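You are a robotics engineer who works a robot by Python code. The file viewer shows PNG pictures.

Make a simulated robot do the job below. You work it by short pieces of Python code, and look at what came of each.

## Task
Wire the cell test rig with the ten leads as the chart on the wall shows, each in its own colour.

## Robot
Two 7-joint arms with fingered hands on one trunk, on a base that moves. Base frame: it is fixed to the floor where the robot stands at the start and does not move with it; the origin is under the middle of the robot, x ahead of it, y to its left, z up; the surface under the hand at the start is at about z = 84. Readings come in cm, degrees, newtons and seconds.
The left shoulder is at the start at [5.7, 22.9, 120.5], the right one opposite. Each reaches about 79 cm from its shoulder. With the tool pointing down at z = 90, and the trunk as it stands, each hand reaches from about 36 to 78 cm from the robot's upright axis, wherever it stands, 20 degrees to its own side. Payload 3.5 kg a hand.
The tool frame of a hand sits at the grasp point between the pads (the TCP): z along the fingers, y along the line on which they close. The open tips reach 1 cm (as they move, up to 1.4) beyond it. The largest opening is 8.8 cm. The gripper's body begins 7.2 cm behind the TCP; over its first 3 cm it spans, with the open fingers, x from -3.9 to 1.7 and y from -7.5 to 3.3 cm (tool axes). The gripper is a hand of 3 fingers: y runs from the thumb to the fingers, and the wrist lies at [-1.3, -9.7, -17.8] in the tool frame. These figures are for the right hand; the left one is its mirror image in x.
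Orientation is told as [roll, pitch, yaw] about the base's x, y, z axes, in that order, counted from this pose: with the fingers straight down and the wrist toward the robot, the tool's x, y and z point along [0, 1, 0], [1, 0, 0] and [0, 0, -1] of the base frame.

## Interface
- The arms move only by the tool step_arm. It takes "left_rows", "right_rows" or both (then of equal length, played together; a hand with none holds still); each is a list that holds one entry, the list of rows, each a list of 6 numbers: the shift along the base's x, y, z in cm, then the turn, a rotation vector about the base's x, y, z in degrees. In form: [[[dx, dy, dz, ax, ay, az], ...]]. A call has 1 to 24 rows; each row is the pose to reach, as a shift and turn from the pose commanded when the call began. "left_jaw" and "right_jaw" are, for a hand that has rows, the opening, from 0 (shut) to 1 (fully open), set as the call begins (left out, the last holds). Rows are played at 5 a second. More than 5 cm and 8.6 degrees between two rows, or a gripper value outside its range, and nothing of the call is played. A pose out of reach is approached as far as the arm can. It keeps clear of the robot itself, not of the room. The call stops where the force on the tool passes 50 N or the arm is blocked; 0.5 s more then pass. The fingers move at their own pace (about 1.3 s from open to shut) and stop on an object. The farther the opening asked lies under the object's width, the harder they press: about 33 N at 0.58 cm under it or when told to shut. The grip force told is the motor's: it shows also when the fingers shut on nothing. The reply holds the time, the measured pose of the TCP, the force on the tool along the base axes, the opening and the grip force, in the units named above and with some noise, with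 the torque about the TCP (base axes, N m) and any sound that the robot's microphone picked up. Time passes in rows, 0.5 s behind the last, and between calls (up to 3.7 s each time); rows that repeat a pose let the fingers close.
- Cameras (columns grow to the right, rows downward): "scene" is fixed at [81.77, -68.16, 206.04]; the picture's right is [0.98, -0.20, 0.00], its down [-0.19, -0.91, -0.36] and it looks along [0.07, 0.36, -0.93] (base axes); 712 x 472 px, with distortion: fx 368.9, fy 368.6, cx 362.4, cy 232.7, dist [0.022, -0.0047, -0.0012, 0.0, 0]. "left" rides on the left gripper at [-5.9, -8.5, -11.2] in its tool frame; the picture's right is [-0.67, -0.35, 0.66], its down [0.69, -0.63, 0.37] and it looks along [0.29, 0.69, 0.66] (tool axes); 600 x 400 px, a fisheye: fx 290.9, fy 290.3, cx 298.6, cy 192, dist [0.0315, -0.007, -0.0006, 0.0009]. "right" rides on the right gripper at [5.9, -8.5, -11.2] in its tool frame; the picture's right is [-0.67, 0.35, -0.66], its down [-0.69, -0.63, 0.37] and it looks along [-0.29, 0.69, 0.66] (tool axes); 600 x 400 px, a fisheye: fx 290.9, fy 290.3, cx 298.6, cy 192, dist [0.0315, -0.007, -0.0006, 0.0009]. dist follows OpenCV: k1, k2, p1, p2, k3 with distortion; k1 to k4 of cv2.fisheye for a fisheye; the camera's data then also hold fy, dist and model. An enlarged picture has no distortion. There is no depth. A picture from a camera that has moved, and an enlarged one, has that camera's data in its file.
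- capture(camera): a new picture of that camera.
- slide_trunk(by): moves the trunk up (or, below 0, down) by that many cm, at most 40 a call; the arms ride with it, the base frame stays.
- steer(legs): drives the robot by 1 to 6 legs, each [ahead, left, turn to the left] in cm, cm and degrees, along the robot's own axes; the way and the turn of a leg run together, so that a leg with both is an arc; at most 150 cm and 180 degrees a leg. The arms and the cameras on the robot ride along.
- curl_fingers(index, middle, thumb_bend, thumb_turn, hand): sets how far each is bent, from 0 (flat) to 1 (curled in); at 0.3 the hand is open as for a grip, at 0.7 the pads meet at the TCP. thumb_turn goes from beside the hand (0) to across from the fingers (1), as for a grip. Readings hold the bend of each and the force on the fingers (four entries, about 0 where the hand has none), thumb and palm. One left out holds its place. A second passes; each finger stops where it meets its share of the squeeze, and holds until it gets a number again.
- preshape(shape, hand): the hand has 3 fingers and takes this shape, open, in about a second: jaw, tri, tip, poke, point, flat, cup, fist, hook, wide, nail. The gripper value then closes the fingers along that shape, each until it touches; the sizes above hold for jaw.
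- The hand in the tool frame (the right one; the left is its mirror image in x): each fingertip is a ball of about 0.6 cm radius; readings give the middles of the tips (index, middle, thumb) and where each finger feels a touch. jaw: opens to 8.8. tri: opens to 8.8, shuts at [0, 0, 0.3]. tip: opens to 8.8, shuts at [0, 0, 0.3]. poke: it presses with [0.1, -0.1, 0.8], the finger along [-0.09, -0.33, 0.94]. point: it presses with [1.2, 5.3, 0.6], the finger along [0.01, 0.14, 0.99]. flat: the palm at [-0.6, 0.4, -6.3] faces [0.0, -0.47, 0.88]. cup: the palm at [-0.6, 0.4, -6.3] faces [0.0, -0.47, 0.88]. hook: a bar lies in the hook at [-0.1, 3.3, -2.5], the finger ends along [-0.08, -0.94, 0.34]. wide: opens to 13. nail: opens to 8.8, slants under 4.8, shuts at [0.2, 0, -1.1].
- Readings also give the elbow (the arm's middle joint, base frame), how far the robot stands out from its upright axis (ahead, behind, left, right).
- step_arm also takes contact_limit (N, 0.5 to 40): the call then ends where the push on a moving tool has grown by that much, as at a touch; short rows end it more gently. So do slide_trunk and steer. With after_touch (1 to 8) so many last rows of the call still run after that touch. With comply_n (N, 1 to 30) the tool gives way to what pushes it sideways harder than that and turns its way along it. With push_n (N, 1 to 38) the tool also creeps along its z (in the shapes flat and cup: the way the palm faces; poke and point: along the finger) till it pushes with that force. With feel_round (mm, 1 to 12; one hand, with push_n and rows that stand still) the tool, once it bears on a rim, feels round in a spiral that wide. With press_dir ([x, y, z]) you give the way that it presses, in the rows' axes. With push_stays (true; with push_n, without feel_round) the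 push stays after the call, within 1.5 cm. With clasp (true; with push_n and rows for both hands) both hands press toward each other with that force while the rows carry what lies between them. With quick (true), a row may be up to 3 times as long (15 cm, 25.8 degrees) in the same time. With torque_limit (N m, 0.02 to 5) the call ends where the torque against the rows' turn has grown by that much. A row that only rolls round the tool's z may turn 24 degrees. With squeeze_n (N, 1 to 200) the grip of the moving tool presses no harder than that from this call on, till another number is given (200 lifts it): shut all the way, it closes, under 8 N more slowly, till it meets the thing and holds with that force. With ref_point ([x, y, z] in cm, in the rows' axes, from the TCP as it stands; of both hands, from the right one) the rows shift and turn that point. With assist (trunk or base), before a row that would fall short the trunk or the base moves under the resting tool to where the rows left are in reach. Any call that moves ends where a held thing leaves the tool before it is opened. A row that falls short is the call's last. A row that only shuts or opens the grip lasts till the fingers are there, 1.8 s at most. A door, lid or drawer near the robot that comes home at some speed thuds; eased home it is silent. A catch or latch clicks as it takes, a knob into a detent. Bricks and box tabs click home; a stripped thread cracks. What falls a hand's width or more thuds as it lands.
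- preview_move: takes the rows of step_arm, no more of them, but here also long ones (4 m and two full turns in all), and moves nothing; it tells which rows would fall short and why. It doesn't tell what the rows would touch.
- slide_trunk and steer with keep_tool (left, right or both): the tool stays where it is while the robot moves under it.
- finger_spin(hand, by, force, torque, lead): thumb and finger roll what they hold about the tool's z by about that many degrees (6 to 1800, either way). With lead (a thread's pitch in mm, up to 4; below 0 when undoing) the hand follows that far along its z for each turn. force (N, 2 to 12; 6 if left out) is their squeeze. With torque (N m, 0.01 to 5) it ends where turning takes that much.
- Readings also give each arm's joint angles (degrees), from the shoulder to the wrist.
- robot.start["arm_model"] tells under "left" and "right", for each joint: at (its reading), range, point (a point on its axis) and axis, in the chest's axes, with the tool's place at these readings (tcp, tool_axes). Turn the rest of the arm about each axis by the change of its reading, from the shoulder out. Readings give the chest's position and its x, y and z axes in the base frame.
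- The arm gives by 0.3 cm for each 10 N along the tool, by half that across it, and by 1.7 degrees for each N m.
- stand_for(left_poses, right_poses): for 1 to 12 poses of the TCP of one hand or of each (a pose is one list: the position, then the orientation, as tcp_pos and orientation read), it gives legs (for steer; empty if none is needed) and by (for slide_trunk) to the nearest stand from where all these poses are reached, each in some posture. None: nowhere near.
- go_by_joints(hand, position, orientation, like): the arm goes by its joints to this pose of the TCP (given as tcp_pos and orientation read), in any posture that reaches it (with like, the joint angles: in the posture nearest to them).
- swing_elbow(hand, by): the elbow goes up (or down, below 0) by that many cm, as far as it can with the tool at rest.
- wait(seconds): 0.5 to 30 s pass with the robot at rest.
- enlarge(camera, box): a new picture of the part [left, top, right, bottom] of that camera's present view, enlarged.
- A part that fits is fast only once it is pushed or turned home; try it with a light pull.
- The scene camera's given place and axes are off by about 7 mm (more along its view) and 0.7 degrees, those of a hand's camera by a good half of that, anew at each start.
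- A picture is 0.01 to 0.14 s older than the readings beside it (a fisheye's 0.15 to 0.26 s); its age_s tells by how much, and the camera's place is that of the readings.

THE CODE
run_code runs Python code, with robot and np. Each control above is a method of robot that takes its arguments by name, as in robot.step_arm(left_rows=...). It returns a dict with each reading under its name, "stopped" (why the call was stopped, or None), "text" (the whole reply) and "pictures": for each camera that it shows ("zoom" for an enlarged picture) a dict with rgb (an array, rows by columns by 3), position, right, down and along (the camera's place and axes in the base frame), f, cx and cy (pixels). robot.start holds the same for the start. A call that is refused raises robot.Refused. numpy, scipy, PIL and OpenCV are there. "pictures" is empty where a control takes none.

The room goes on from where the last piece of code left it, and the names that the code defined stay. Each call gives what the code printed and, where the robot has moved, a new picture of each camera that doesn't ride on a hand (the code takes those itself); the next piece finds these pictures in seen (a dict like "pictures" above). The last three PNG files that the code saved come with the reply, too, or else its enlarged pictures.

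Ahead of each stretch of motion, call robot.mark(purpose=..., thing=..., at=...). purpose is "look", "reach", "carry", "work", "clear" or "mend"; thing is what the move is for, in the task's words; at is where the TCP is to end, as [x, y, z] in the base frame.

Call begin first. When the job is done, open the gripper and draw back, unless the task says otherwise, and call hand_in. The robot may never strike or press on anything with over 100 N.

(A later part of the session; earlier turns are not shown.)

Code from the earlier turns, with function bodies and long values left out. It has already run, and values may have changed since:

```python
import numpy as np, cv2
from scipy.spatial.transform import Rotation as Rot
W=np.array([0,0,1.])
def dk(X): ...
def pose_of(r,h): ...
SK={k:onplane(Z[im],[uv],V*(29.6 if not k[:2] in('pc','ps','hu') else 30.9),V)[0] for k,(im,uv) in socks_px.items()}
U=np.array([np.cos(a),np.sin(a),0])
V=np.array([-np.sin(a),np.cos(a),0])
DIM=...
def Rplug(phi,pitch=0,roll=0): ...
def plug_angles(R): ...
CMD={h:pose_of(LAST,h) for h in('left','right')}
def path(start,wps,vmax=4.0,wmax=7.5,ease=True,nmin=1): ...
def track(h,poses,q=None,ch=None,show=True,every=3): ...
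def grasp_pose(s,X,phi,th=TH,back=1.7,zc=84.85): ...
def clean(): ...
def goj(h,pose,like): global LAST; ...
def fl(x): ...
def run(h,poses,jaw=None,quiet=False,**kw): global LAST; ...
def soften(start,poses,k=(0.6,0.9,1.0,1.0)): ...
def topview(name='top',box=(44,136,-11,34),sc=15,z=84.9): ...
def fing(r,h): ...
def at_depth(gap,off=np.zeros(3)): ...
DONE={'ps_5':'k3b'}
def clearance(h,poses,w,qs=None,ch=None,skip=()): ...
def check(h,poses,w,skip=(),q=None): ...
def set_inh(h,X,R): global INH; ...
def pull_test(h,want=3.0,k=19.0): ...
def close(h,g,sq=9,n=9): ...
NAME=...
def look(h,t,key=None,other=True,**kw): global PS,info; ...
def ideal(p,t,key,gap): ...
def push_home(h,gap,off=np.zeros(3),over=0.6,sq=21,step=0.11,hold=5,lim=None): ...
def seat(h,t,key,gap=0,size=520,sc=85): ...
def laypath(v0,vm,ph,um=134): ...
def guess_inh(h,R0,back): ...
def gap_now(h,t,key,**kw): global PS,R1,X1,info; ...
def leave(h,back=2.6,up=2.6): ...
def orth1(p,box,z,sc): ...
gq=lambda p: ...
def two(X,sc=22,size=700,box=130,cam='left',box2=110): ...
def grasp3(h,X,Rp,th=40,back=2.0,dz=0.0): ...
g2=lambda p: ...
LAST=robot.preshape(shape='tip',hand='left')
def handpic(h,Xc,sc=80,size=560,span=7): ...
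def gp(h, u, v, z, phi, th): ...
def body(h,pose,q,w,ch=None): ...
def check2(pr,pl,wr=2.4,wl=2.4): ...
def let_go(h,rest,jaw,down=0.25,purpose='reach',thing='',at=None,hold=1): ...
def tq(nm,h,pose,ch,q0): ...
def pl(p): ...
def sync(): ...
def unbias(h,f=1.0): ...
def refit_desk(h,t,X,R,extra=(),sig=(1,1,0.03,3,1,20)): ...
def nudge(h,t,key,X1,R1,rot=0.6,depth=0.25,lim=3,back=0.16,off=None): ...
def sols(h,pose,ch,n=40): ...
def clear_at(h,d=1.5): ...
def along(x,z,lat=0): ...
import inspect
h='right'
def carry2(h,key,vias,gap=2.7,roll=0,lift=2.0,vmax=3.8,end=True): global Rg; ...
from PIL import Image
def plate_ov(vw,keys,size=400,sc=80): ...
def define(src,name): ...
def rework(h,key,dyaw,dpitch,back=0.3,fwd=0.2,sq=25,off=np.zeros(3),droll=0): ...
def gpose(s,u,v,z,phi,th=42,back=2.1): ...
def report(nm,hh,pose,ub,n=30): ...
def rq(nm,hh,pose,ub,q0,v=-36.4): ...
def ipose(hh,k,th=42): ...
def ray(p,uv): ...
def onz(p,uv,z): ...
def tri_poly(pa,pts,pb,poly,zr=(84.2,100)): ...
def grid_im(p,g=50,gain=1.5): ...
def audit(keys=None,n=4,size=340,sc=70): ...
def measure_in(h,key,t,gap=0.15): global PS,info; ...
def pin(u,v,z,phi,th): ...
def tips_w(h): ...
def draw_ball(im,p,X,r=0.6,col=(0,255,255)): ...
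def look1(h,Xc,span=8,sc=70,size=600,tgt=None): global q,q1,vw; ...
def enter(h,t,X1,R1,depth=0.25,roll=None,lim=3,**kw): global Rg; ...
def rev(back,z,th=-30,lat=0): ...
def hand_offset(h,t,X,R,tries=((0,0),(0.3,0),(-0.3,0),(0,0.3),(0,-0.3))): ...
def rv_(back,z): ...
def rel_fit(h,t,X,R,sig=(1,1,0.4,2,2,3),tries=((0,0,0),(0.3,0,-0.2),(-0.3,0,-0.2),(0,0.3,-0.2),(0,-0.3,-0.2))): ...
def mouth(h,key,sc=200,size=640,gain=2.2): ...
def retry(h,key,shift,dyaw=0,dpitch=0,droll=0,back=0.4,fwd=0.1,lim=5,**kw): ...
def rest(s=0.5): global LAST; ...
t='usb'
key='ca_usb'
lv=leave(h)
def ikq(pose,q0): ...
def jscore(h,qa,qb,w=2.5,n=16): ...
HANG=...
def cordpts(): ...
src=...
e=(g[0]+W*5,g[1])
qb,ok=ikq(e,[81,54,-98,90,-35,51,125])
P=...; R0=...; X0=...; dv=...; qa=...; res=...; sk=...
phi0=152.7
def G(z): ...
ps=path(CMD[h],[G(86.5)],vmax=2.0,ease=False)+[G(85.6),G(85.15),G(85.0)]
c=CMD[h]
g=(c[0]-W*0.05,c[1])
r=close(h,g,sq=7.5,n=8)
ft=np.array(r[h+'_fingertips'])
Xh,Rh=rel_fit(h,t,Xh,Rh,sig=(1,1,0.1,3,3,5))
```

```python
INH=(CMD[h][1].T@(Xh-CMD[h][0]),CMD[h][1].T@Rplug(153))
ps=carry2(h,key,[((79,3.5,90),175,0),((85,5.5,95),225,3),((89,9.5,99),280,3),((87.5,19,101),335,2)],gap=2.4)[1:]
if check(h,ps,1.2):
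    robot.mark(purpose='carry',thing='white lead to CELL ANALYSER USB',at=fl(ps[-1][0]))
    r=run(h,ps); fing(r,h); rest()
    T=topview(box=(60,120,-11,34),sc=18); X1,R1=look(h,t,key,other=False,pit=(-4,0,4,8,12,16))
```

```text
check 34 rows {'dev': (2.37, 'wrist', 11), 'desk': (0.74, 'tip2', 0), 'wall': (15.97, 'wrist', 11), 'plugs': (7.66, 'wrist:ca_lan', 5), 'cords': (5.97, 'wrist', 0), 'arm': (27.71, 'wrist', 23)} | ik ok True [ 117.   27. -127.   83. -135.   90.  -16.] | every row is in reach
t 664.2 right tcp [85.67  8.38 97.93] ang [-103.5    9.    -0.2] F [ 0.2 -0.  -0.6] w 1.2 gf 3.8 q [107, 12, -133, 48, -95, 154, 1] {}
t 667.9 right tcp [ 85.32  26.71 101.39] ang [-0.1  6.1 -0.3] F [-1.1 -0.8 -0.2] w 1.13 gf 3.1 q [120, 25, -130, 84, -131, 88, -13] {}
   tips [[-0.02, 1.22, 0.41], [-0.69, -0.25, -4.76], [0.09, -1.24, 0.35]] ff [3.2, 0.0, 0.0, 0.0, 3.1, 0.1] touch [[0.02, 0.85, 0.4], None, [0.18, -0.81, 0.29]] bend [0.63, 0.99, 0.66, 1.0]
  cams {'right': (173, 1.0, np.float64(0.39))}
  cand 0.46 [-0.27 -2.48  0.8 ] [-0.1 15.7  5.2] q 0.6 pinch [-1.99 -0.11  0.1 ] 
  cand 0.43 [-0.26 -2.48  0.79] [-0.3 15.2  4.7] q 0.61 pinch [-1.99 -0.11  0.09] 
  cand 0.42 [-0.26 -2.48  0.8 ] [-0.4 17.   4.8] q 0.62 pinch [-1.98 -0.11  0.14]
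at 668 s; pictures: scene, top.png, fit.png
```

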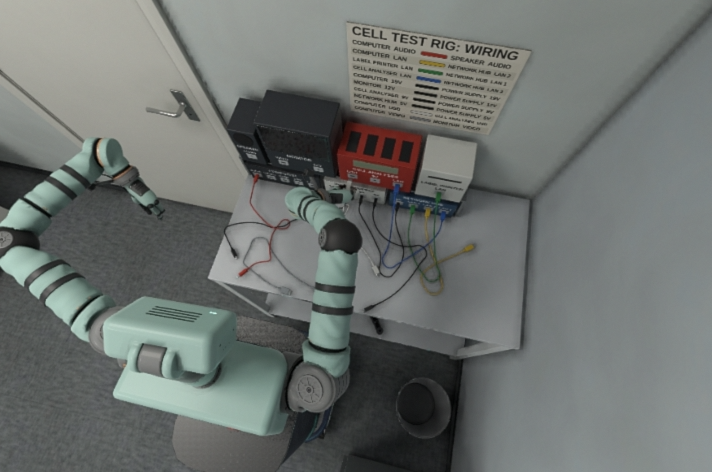

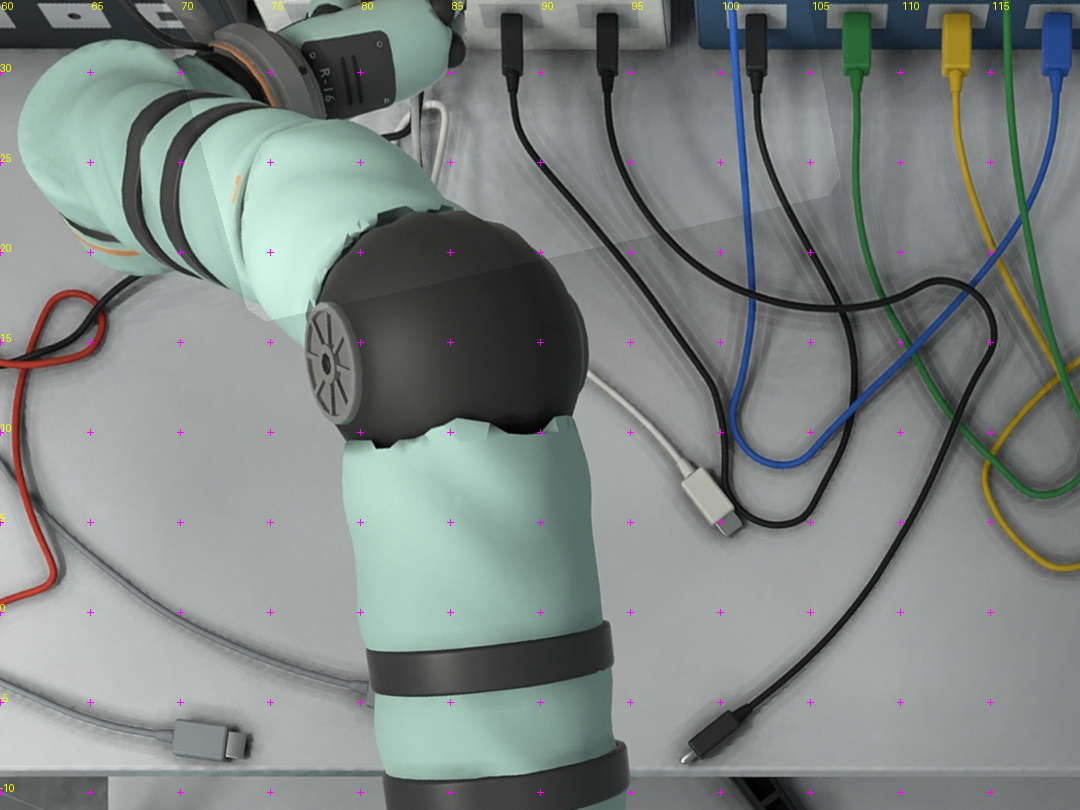

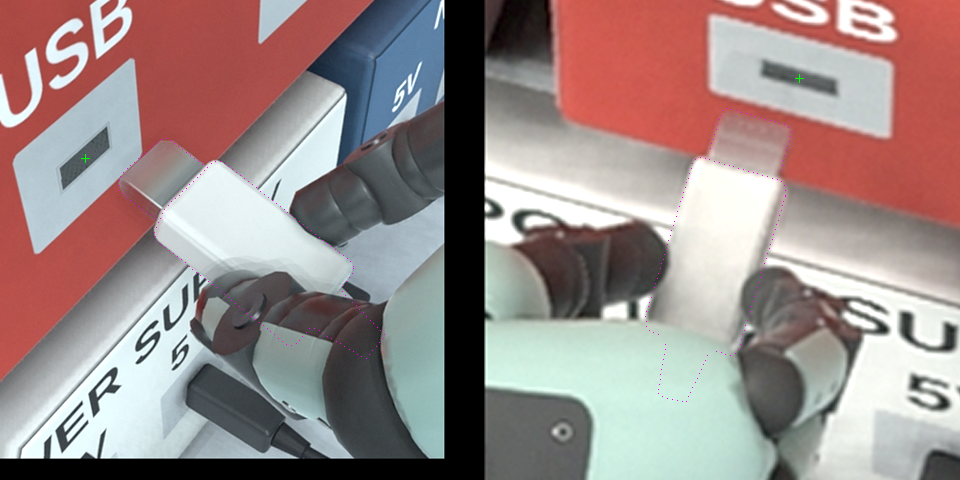

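```python
set_inh(h,X1,R1); Rg=Rplug(0,1.5,0)
ps=path(CMD[h],[at_depth(1.45)],vmax=0.5,wmax=3,ease=False)+[at_depth(1.45)]
print(check(h,ps+[at_depth(0.6)],1.2))
robot.mark(purpose='work',thing='plug into '+NAME[key],at=fl(at_depth(0)[0]))
r=run(h,ps); rest(); X1,R1=look(h,t,key,other=False,pit=(-4,0,4,8,12)); print(dk(X1+R1[:,0]*DIM[t][3]-SK[key]))
Image.open('fit.png').save('fit0.png'); mouth(h,key,sc=140)
```

```text
check 8 rows {'dev': (1.57, 'cam', 7), 'desk': (16.8, 'tip2', 7), 'wall': (15.17, 'cam', 7), 'plugs': (11.14, 'mpip:ca_lan', 7), 'cords': (11.88, 'mpip', 7), 'arm': (34.37, 'wrist', 0)} | ik ok True [ 113.   23. -123.   65. -125.   96.  -46.] | every row is in reach
True
t 670.8 right tcp [ 85.67  27.78 101.07] ang [-0.6 -9.5 -4.9] F [-0.2 -0.2 -0.6] w 1.13 gf 2.8 q [118, 22, -129, 69, -118, 91, -41] {}
  cams {'right': (152, 0.9, np.float64(0.2))}
  cand 0.62 [ 0.1  -1.51 -0.05] [-1.   1.1 -0.3] q 0.66 pinch [-1.93 -0.05  0.18] 
  cand 0.61 [ 0.09 -1.51 -0.05] [-0.8  1.4  0.3] q 0.66 pinch [-1.93 -0.04  0.18] 
  cand 0.54 [ 0.09 -1.49 -0.03] [0.5 3.6 0.1] q 0.63 pinch [-1.94  0.    0.24] 
[ 0.11 -0.54 -0.03]
at 671 s; pictures: scene, fit0.png, fit.png
```

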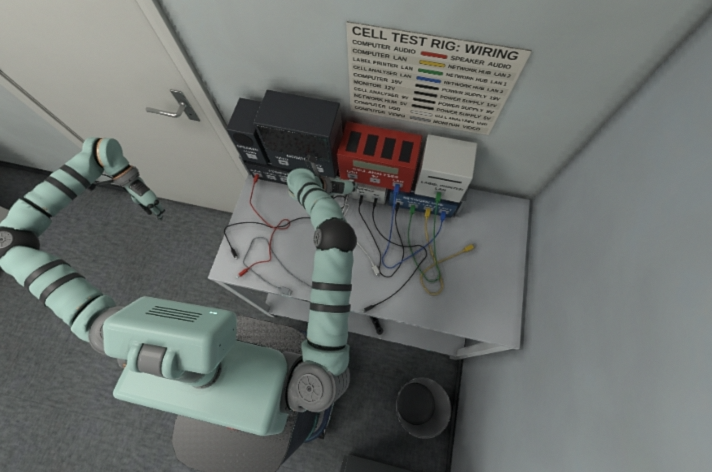

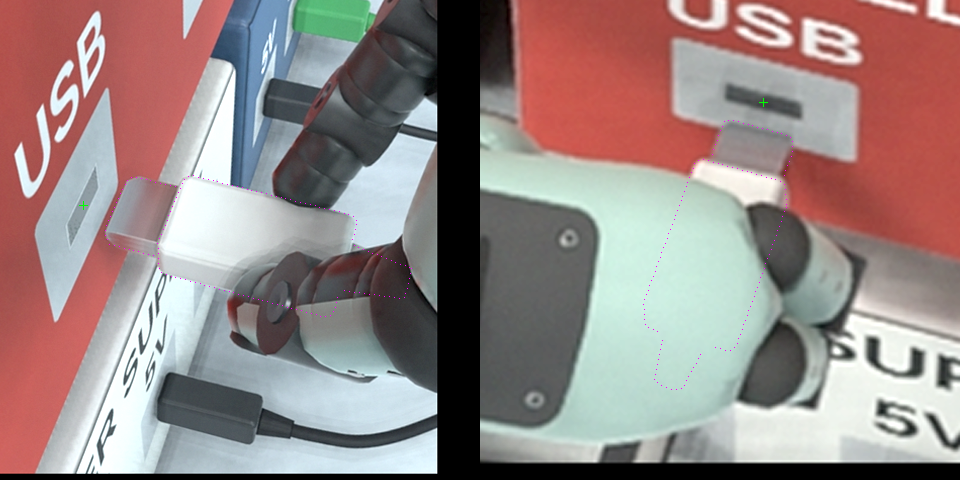

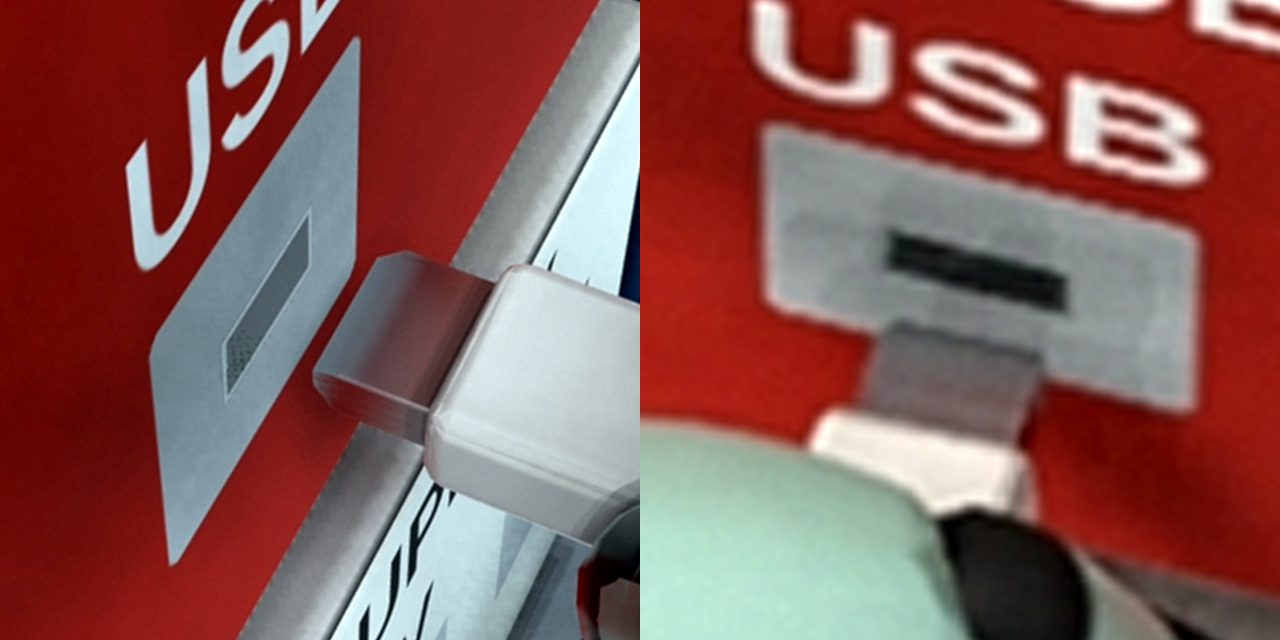

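```python
import inspect
print(h,t,key,DIM[t],dk(X1-SK[key]),plug_angles(R1))
r=enter(h,t,X1,R1,depth=0.28)
rest()
g_=gap_now(h,t,key); print(g_)
clear_at(h,0.0); clear_at(h,0.9)
clean()
```

```text
right usb ca_usb [2.96, 1.6, 0.91, 0.97, 1.2, 0.4, 1.0, 0.38, 0.25] [ 0.1  -1.51 -0.05] [-0.95  1.14 -0.29]
t 673.4 right tcp [ 85.59  28.47 101.14] ang [ -0.  -10.7  -4.6] F [ 0.6 -1.3  0. ] w 1.14 gf 3.5 q [117, 22, -129, 66, -116, 90, -44] {}
   tips [[-0.02, 1.34, 0.37], [-0.72, -0.17, -4.64], [0.01, -1.19, 0.26]] ff [3.1, 0.0, 0.1, 0.1, 3.2, 0.0] touch [[0.0, 0.87, 0.42], None, [0.05, -0.73, 0.28]] bend [0.63, 0.98, 0.65, 1.0]
  cams {'right': (96, 0.6, np.float64(0.14))}
  cand 0.57 [ 0.04 -0.84 -0.  ] [ 1.2 -0.6 -0.1] q 0.77 pinch [-1.84 -0.05  0.21] 
  cand 0.52 [ 0.03 -0.85  0.02] [ 0.7 -1.1  0.1] q 0.72 pinch [-1.83 -0.08  0.17] 
  tip offset [ 0.02  0.13 -0.01]
0.8430177289286686
  clear [('cam', np.float64(1.52)), ('itip', np.float64(2.0)), ('ttip', np.float64(2.08)), ('idip', np.float64(2.29))] (11.17, 'mpip:ca_lan', 0)
  clear [('cam', np.float64(0.62)), ('itip', np.float64(1.1)), ('ttip', np.float64(1.18)), ('idip', np.float64(1.39))] (11.17, 'mpip:ca_lan', 0)
at 674 s; pictures: scene, fit.png
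```

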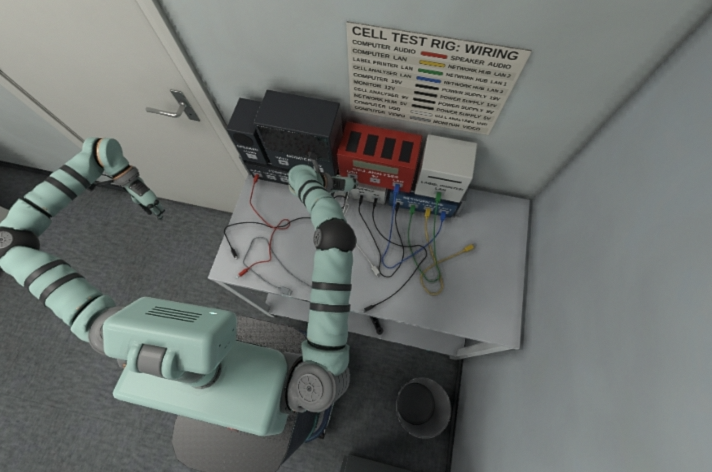

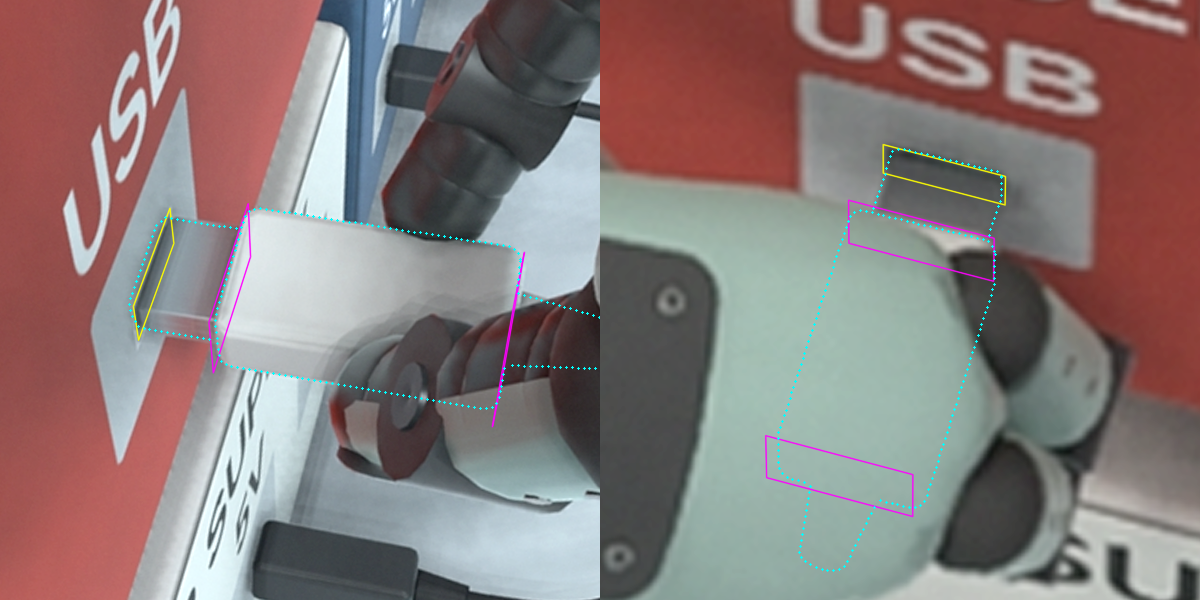

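```python
c0=CMD[h]; ft=np.array(LAST[h+'_fingertips']); pc=c0[0]+c0[1]@((ft[0]+ft[2])/2)
def tiltp(c0,pc,a,d):
    Rf=Rot.from_rotvec(np.radians(a)*U).as_matrix(); return (pc+Rf@(c0[0]-pc)+d,Rf@c0[1])
print(dk(c0[1][:,2]), dk(tiltp(c0,pc,10,0*V)[1][:,2]))
ps=[tiltp(c0,pc,0,V*x) for x in (0.06,0.12,0.18,0.24,0.3,0.3,0.3)]
robot.mark(purpose='work',thing='white plug into CELL ANALYSER USB',at=fl(ps[-1][0]))
r=run(h,ps,jaw=0,squeeze_n=8,contact_limit=4); fing(r,h); print(dk(r.get(h+'_mean force',[0,0,0])))
g_=gap_now(h,t,key); print(g_); clean()
```

```text
[ 0.06  0.49 -0.87] [ 0.06  0.64 -0.77]
t 675.6 right tcp [ 85.65  28.55 101.16] ang [ -0.  -10.7  -4.6] F [ 0.8 -3.5 -0.1] w 1.16 gf 8.4 q [117, 21, -129, 65, -116, 90, -45] {}
   tips [[0.05, 1.29, 0.24], [-0.79, -0.19, -4.87], [0.06, -1.16, 0.26]] ff [7.8, 0.0, 0.0, 0.1, 8.1, 0.0] touch [[0.16, 0.86, 0.34], None, [0.1, -0.73, 0.32]] bend [0.64, 1.0, 0.66, 1.0]
[-0.3  -3.74  0.45]
  cams {'right': (177, 0.9, np.float64(0.25))}
  cand 0.51 [ 0.04 -0.7   0.05] [ 2.5 -2.  -0.8] q 0.57 pinch [-1.67 -0.    0.2 ] 
  cand 0.51 [ 0.05 -0.7   0.08] [ 2.8 -0.8  0.3] q 0.55 pinch [-1.67  0.01  0.21] 
  tip offset [0.   0.27 0.01]
0.7020942681287103
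at 676 s; pictures: scene, fit.png
```

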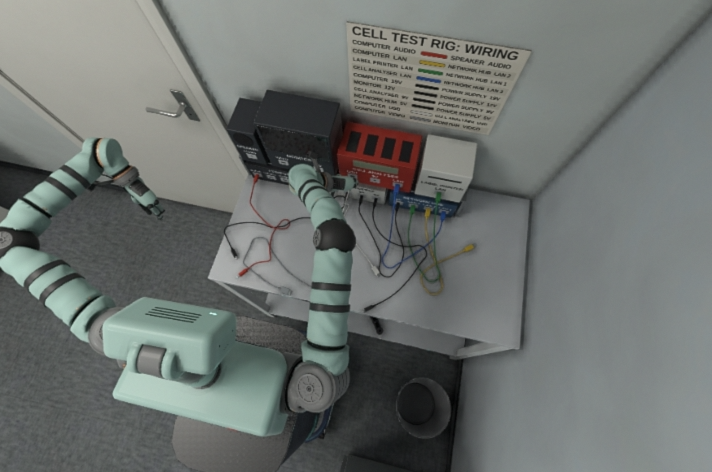

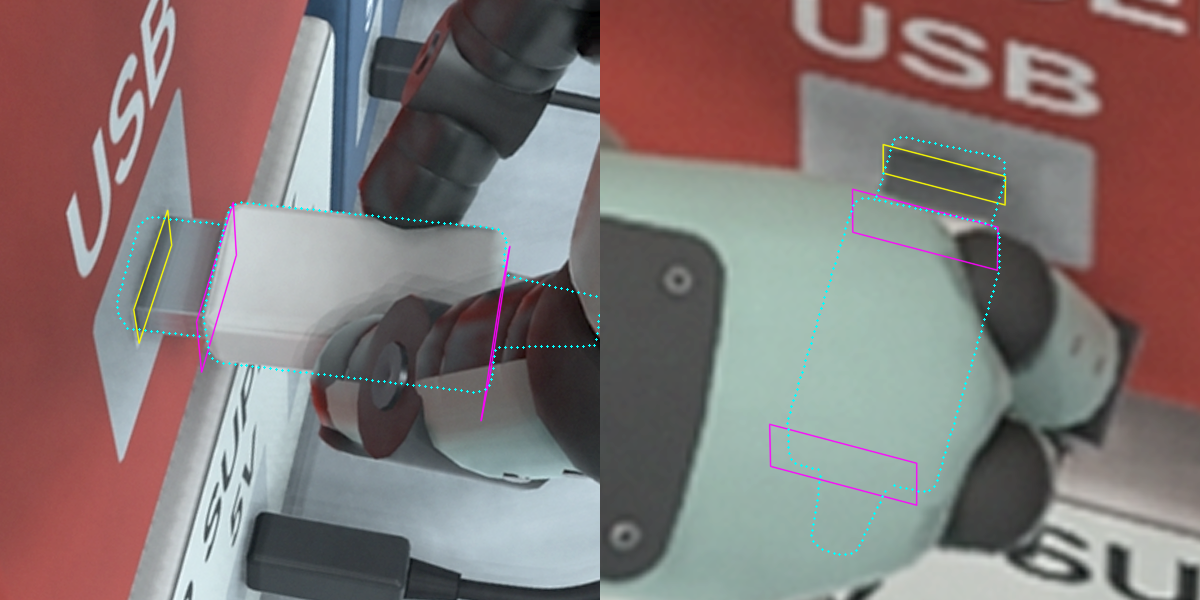

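```python
c0=CMD[h]; ft=np.array(LAST[h+'_fingertips']); pc=c0[0]+c0[1]@((ft[0]+ft[2])/2)
b=pose_of(LAST,h)[0]-c0[0]; print(dk(b))
ps=[tiltp(c0,pc,a,V*x) for a,x in ((1,0.03),(2,0.06),(3,0.09),(3.5,0.12),(3.5,0.16))]
r=run(h,ps,jaw=0,squeeze_n=12); fing(r,h)
clear_at(h,0.8)
r=push_home(h,0.62,over=0.5,sq=20,hold=4)
clear_at(h,0)
g_=gap_now(h,t,key,ax=np.arange(-0.9,0.31,0.1)); print(g_); clean()
```

```text
[-0.08 -0.34 -0.09]
t 676.7 right tcp [ 85.69  28.78 101.19] ang [ 0.  -7.  -4.7] F [-0.6 -4.7  0.2] w 1.08 gf 12.4 q [117, 21, -130, 68, -119, 89, -39] {}
   tips [[-0.02, 1.2, 0.32], [-0.79, -0.19, -4.87], [-0.07, -1.15, 0.27]] ff [10.8, 0.1, 0.0, 0.0, 11.4, 0.0] touch [[0.03, 0.91, 0.26], None, [-0.01, -0.68, 0.19]] bend [0.64, 1.0, 0.66, 1.0]
  clear [('itip', np.float64(0.74)), ('ttip', np.float64(0.81)), ('cam', np.float64(1.04)), ('idip', np.float64(1.1))] (11.16, 'mpip:ca_lan', 0)
t 680.3 right tcp [ 85.67  30.1  101.3 ] ang [ 0.  -7.  -4.8] F [ 0.8 -3.7  4.1] w 0.84 gf 20.0 q [116, 20, -130, 63, -118, 89, -42] {}
   tips [[0.11, 0.82, 0.25], [-0.79, -0.19, -4.87], [0.08, -0.59, 0.15]] ff [16.9, 0.1, 0.0, 0.1, 14.7, 0.0] touch [[-0.25, 0.81, 0.91], None, [-0.42, -0.83, 0.65]] bend [0.7, 1.0, 0.68, 1.0]
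   mean [ 0.35 -6.47  3.29]
  clear [('itip', np.float64(0.42)), ('ttip', np.float64(0.49)), ('cam', np.float64(0.72)), ('idip', np.float64(0.78))] (11.16, 'mpip:ca_lan', 0)
  cams {'right': (149, 0.9, np.float64(0.25))}
  cand 0.42 [-0.29  0.4   0.41] [2.3 6.3 0.4] q 0.34 pinch [-1.49 -0.38  0.13] 
  cand 0.34 [-0.29  0.38  0.36] [ 1.5 -0.7  0.5] q 0.36 pinch [-1.46 -0.41  0.  ] 
  tip offset [-0.31  1.35  0.35]
-0.377556125628785
at 680 s; pictures: scene, fit.png
```

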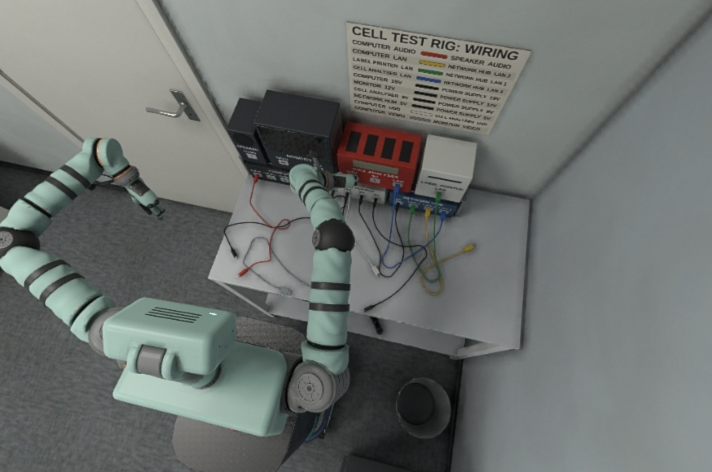

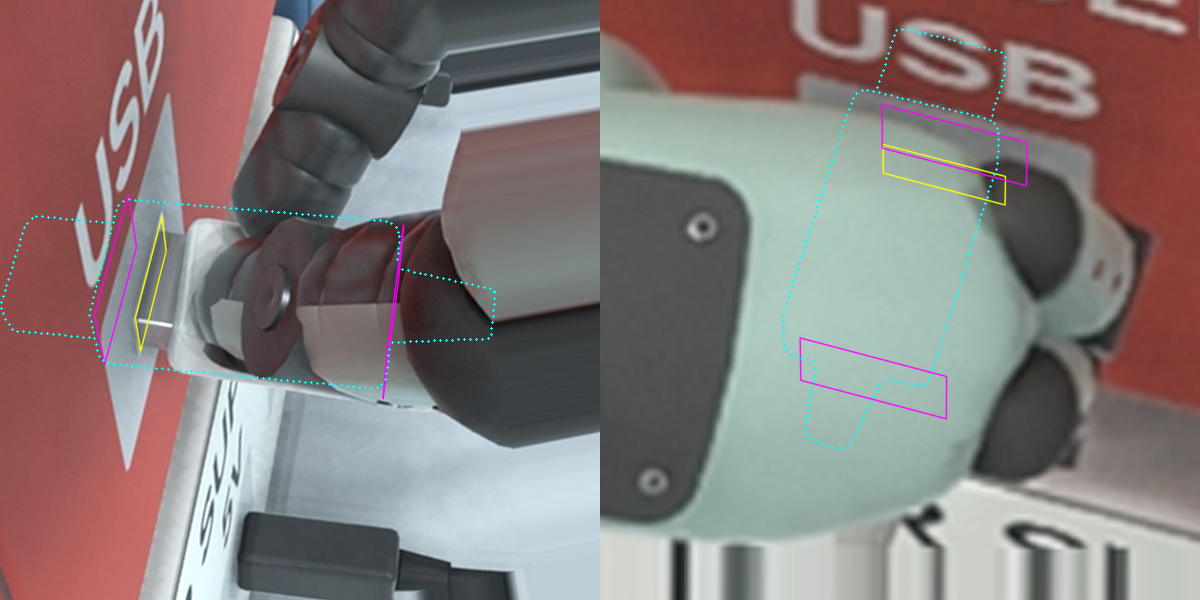

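```python
seat(h,t,key,gap=0.45,size=640,sc=110)
```

```text
  cam 148 0.9 [ 0.01 -0.19  0.16  0.    0.07 -0.01]
at 680 s; pictures: fit.png
```

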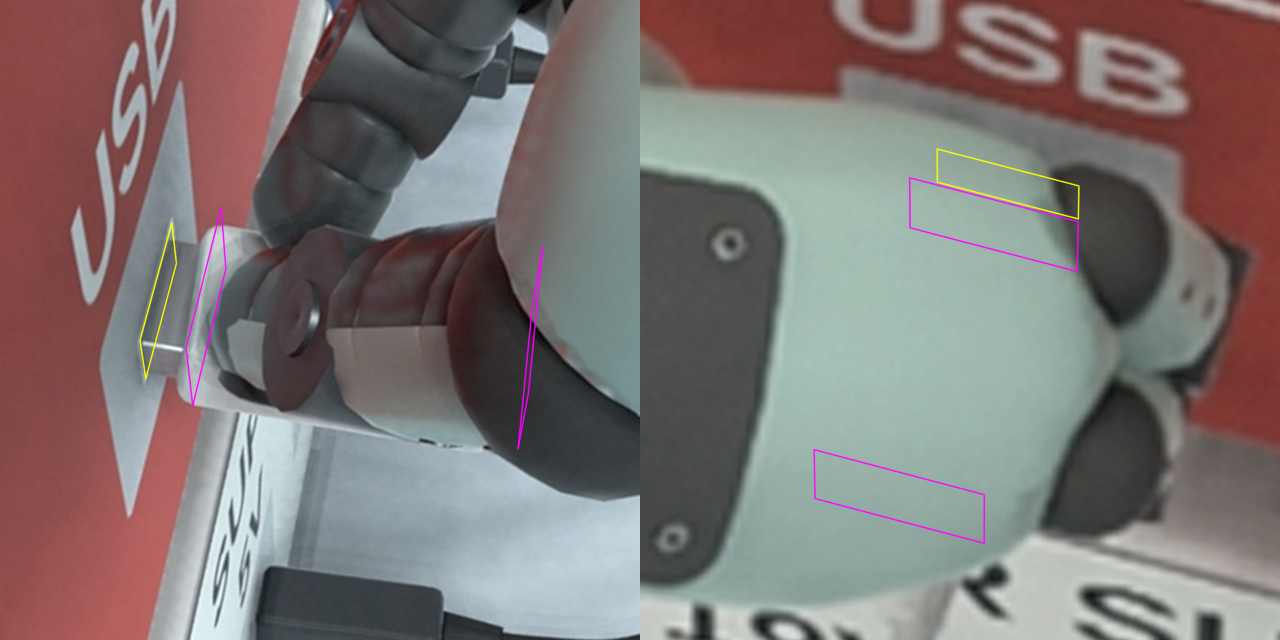

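```python
c0=CMD[h]; ft=np.array(LAST[h+'_fingertips']); pc=c0[0]+c0[1]@((ft[0]+ft[2])/2); print(dk(pc),dk(pose_of(LAST,h)[0]-c0[0]))
ps=[tiltp(c0,pc,a,V*x+W*z) for a,x,z in ((0,-0.1,0.08),(0,-0.22,0.15),(0,-0.3,0.18),(0,-0.32,0.18),(1.5,-0.5,0.18),(5,-0.9,0.1),(8.5,-1.3,-0.05),(10,-1.45,-0.15),(10,-1.45,-0.15))]
robot.mark(purpose='mend',thing='grip white plug anew in CELL ANALYSER USB',at=fl(ps[-1][0]))
r=run(h,ps,jaw=2.5); fing(r,h); rest()
print(dk(tips_w(h)))
X_,R_,off=measure_in(h,key,t,gap=0.4); clean()
```

```text
[ 85.85  30.36 101.14] [-0.06 -0.07  0.06]
t 682.3 right tcp [ 85.56  28.71 101.02] ang [ 0.2  2.9 -4.5] F [ 0.7 -0.6  1.2] w 2.61 gf 0.1 q [118, 22, -132, 75, -127, 88, -23] {}
   tips [[0.04, 1.83, 0.36], [-0.74, -0.32, -4.06], [-0.07, -2.03, 0.23]] ff [0.0, 0.0, 0.1, 0.1, 0.0, 0.0] touch None bend [0.58, 0.93, 0.58, 1.0]
[[ 87.42  28.99 100.92]
 [ 83.57  28.83 100.65]]
  cam 136 0.98 hand offset [0.25 0.12 0.01]
   [ 0.04  0.06 -0.05] [5.3 4.4 4.8] 0.47
   [ 0.02 -0.28 -0.02] [7.3 6.8 3.7] 0.55
   [ 0.03 -0.28 -0.02] [7.2 6.7 3.3] 0.57
at 683 s; pictures: scene, fit.png
```

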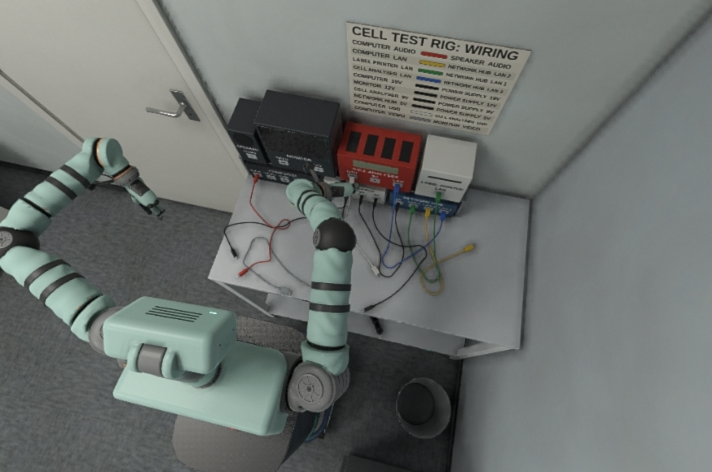

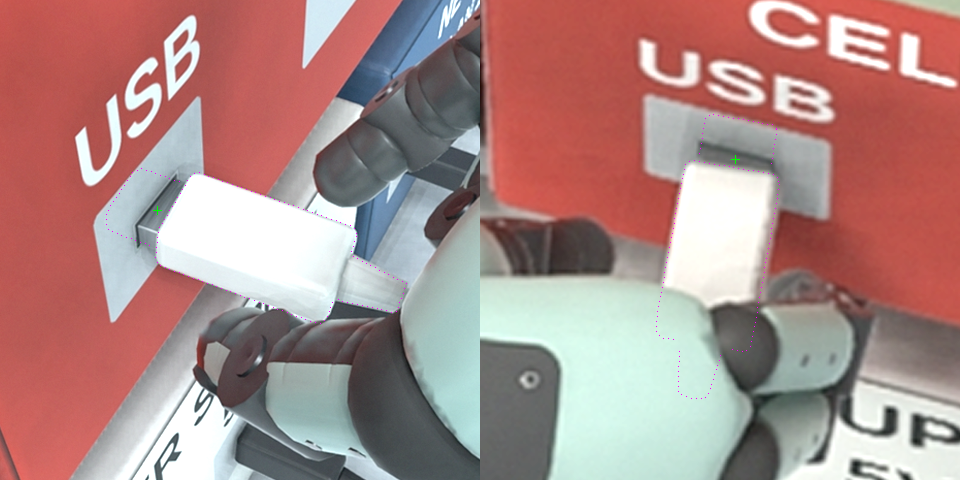

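```python
Rm_=Rplug(4,5,0); g=grasp3(h,X_-off,Rm_,th=38,back=1.95,dz=-0.03)
print(dk(g[0]),dk(g[1][:,2]),dk(g[0]+g[1][:,2]*0.28))
ps=path(CMD[h],[g],vmax=0.3,wmax=2.5,ease=False)+[g]
r=run(h,ps); print(dk(tips_w(h)))
r=close(h,g,sq=10,n=6); print(dk(tips_w(h)), dk(r.get(h+'_mean force',[0,0,0])))
X2_,R2_,off2=measure_in(h,key,t,gap=0.25); clean()
```

```text
[ 85.62  28.91 100.73] [-0.05  0.68 -0.73] [ 85.6   29.1  100.53]
t 683.7 right tcp [ 85.58  28.92 100.62] ang [ 3.9  2.9 -0.2] F [-0.1 -0.5 -0.3] w 2.61 gf 0.0 q [118, 26, -130, 79, -129, 82, -19] {}
[[ 87.39  29.32 100.39]
 [ 83.55  28.88 100.4 ]]
t 686.3 right tcp [ 85.59  28.94 100.64] ang [ 3.9  2.9 -0.2] F [-1.1  1.5  1.8] w 1.19 gf 9.8 q [118, 26, -130, 79, -129, 82, -19] {}
   tips [[-0.03, 1.56, 0.25], [-0.76, -0.22, -4.92], [0.04, -0.82, 0.19]] ff [9.2, 0.0, 0.1, 0.0, 9.4, 0.0] touch [[0.01, 1.21, 0.3], None, [0.0, -0.39, 0.26]] bend [0.61, 1.0, 0.69, 1.0]
[[ 87.14  29.19 100.44]
 [ 84.77  29.04 100.53]] [0.08 0.4  0.09]
  cam 154 0.98 hand offset [0.22 0.02 0.08]
   [ 0.04  0.02 -0.02] [4.3 1.8 5.4] 0.43
   [ 0.06 -0.27 -0.01] [6.7 6.3 0.2] 0.54
   [ 0.06 -0.27 -0.01] [6.7 6.3 0.1] 0.54
at 686 s; pictures: scene, fit.png
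```

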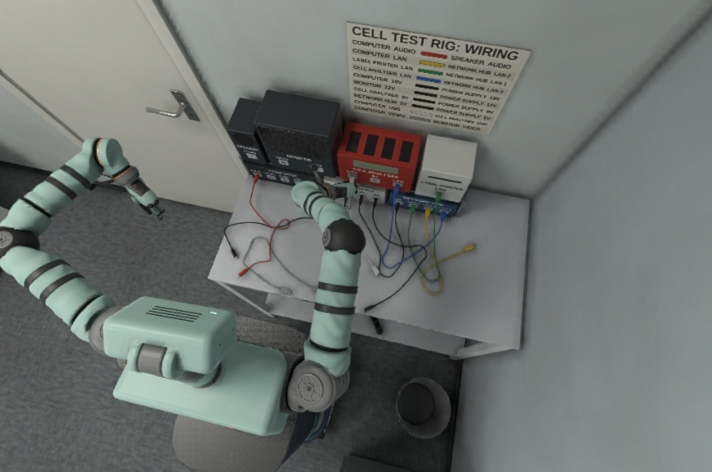

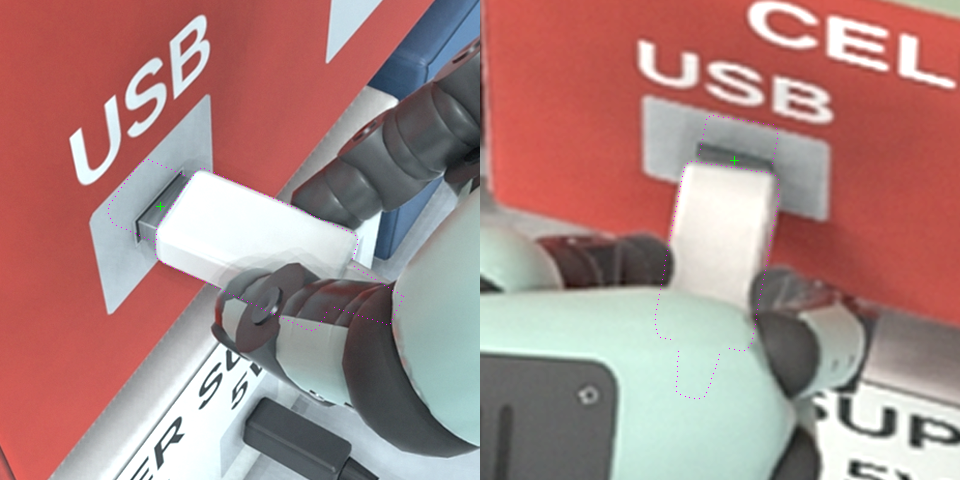

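```python
robot.mark(purpose='work',thing='white plug into CELL ANALYSER USB',at=fl(CMD[h][0]+V*0.3))
r=rework(h,key,-6,-5.5,back=0.12,fwd=0.6,sq=20); print(r.get('heard'))
clear_at(h,0)
X2_,R2_,off2=measure_in(h,key,t,gap=0.1); clean()
```

```text
shift [-0.31  0.64  0.29]
t 689.4 right tcp [ 85.15  29.14 100.88] ang [-2.1 -2.8  0.3] F [  1.6 -10.    0.3] w 1.14 gf 20.4 q [116, 22, -128, 68, -120, 87, -31] {}
   tips [[-0.03, 1.56, 0.25], [-0.7, -0.28, -4.99], [-0.04, -0.57, 0.21]] ff [20.3, 0.1, 0.1, 0.0, 19.4, 0.0] touch [[0.01, 1.31, 0.29], None, [-0.1, -0.32, 0.25]] bend [0.61, 1.0, 0.69, 1.0]
   mean [ 1.41 -8.28  0.36]
None
  clear [('ttip', np.float64(1.05)), ('itip', np.float64(1.08)), ('tip2', np.float64(1.55)), ('idip', np.float64(1.56))] (11.39, 'ttip:ps_19', 0)
  cam 150 0.96 hand offset [0.23 0.12 0.08]
   [-0.01 -0.02  0.02] [1.7 0.  3.8] 0.44
   [-0.01 -0.28  0.03] [3.3 1.7 2. ] 0.63
   [-0.01 -0.28  0.03] [3.3 1.7 1.9] 0.63
at 689 s; pictures: scene, fit.png
```

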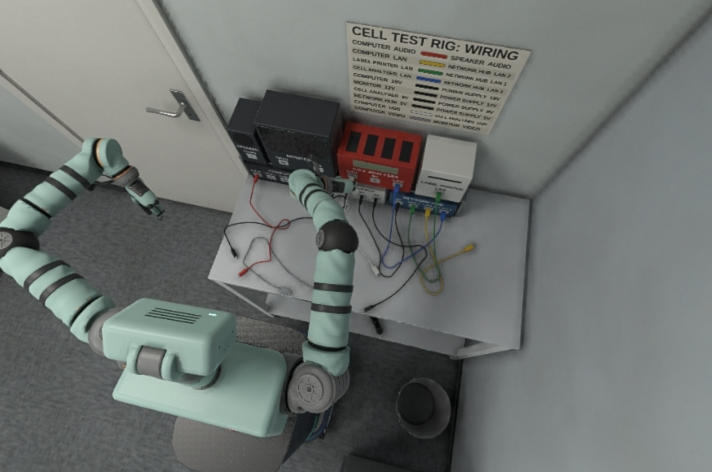

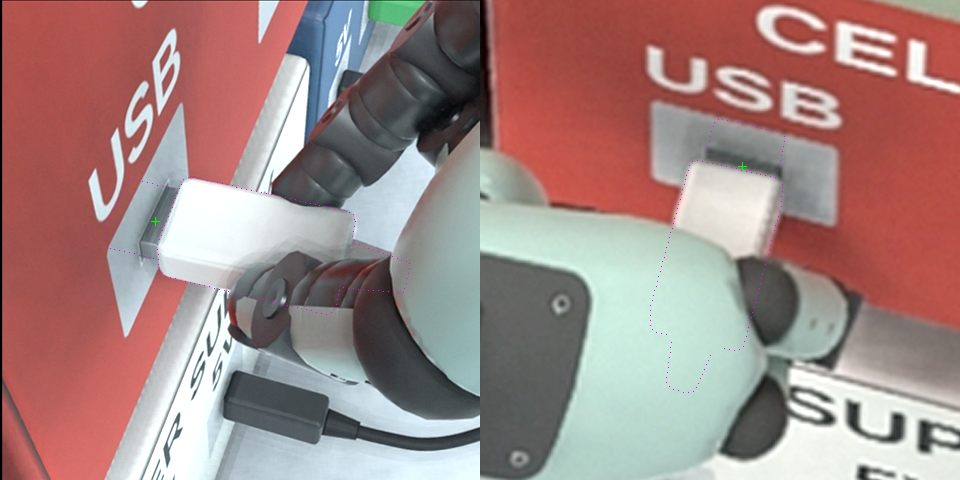

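```python
c0=CMD[h]; rv=Rot.from_matrix(Rplug(-1.5,-1)@Rplug(0).T).as_rotvec(); ft=np.array(LAST[h+'_fingertips']); pc=c0[0]+c0[1]@((ft[0]+ft[2])/2)
def P(f,dv):
    Rf=Rot.from_rotvec(f*rv).as_matrix(); return (pc+Rf@(c0[0]-pc)+V*dv,Rf@c0[1])
ps=[P(min(1,i/3),x) for i,x in enumerate(np.arange(0.05,0.61,0.08))]; ps+=[ps[-1]]*3
r=run(h,ps,jaw=0,squeeze_n=24); fing(r,h); print(dk(r.get(h+'_mean force',[0,0,0])),r.get('heard'))
if not r['stopped']: CMD[h]=ps[-1]
X2_,R2_,off2=measure_in(h,key,t,gap=0.1); clean()
```

```text
t 691.5 right tcp [ 85.07  29.51 100.99] ang [-3.9 -3.9 -0. ] F [ -0.3 -12.5  -0.1] w 1.1 gf 23.7 q [115, 21, -128, 64, -118, 89, -35] {'heard': 'snap'}
   tips [[-0.03, 1.56, 0.25], [-0.7, -0.28, -4.99], [-0.2, -0.54, 0.22]] ff [22.5, 0.0, 0.1, 0.1, 23.2, 0.0] touch [[0.02, 1.3, 0.22], None, [-0.26, -0.27, 0.19]] bend [0.61, 1.0, 0.69, 1.0]
[ -0.43 -12.81   0.23] snap
  cam 150 0.91 hand offset [0.22 0.15 0.04]
   [-0.02  0.03  0.02] [1.6 1.  2.3] 0.48
   [-0.02  0.03  0.02] [1.6 1.  2.3] 0.48
   [-0.02  0.02  0.01] [1.5 0.5 2.8] 0.53
at 692 s; pictures: scene, fit.png
```

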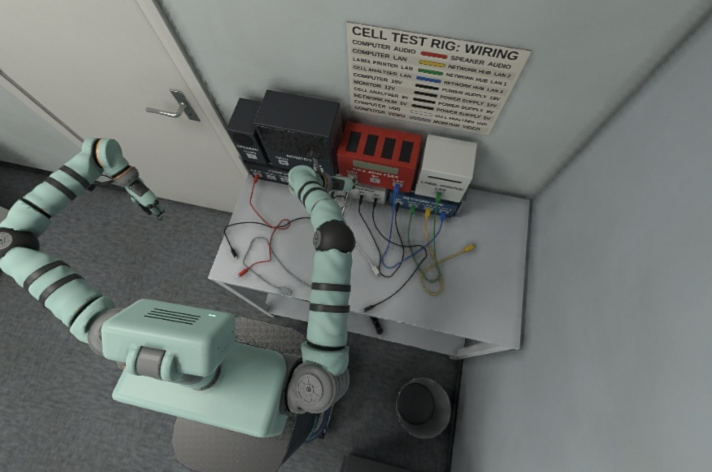

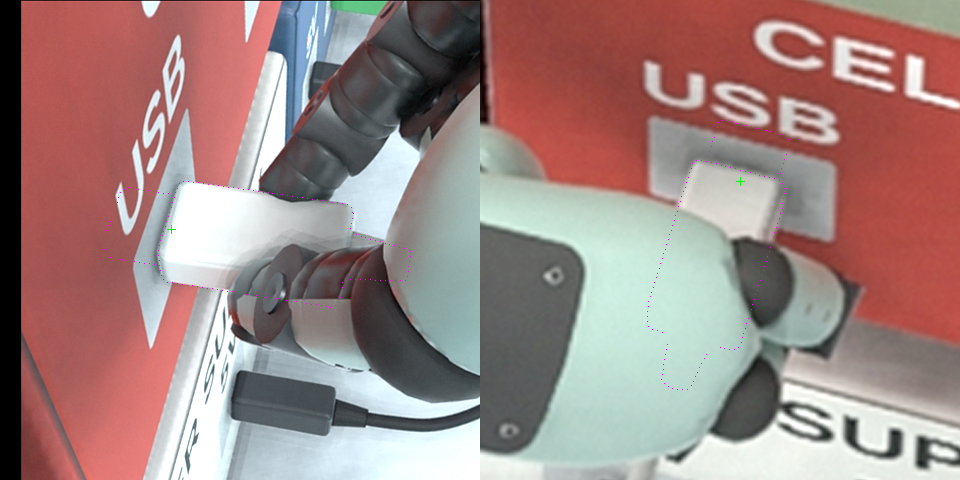

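```python
r=pull_test(h,want=2,k=18); seat(h,t,key); print(DONE)
```

```text
t 692.8 right tcp [ 85.14  29.36 100.92] ang [-3.4 -3.8  0.1] F [-1.4  1.  -1.5] w 1.05 gf 24.0 q [116, 22, -128, 67, -119, 89, -33] {}
   pull 0.82 [-1.12  0.88 -0.52]
  cam 121 0.77 [-0.02 -0.19 -0.05 -0.01 -0.05 -0.13]
{'ps_5': 'k3b', 'hub_5': 'k3a', 'hub_1': 'g2', 'hub_2': 'y1', 'ca_lan': 'b2', 'pc_audio': 'r_a', 'hub_3': 'b1', 'ps_19': 'K1b', 'ps_12': 'K2a', 'lp_lan': 'g1', 'ps_9': 'k4a'}
at 693 s; pictures: scene, fit.png
```

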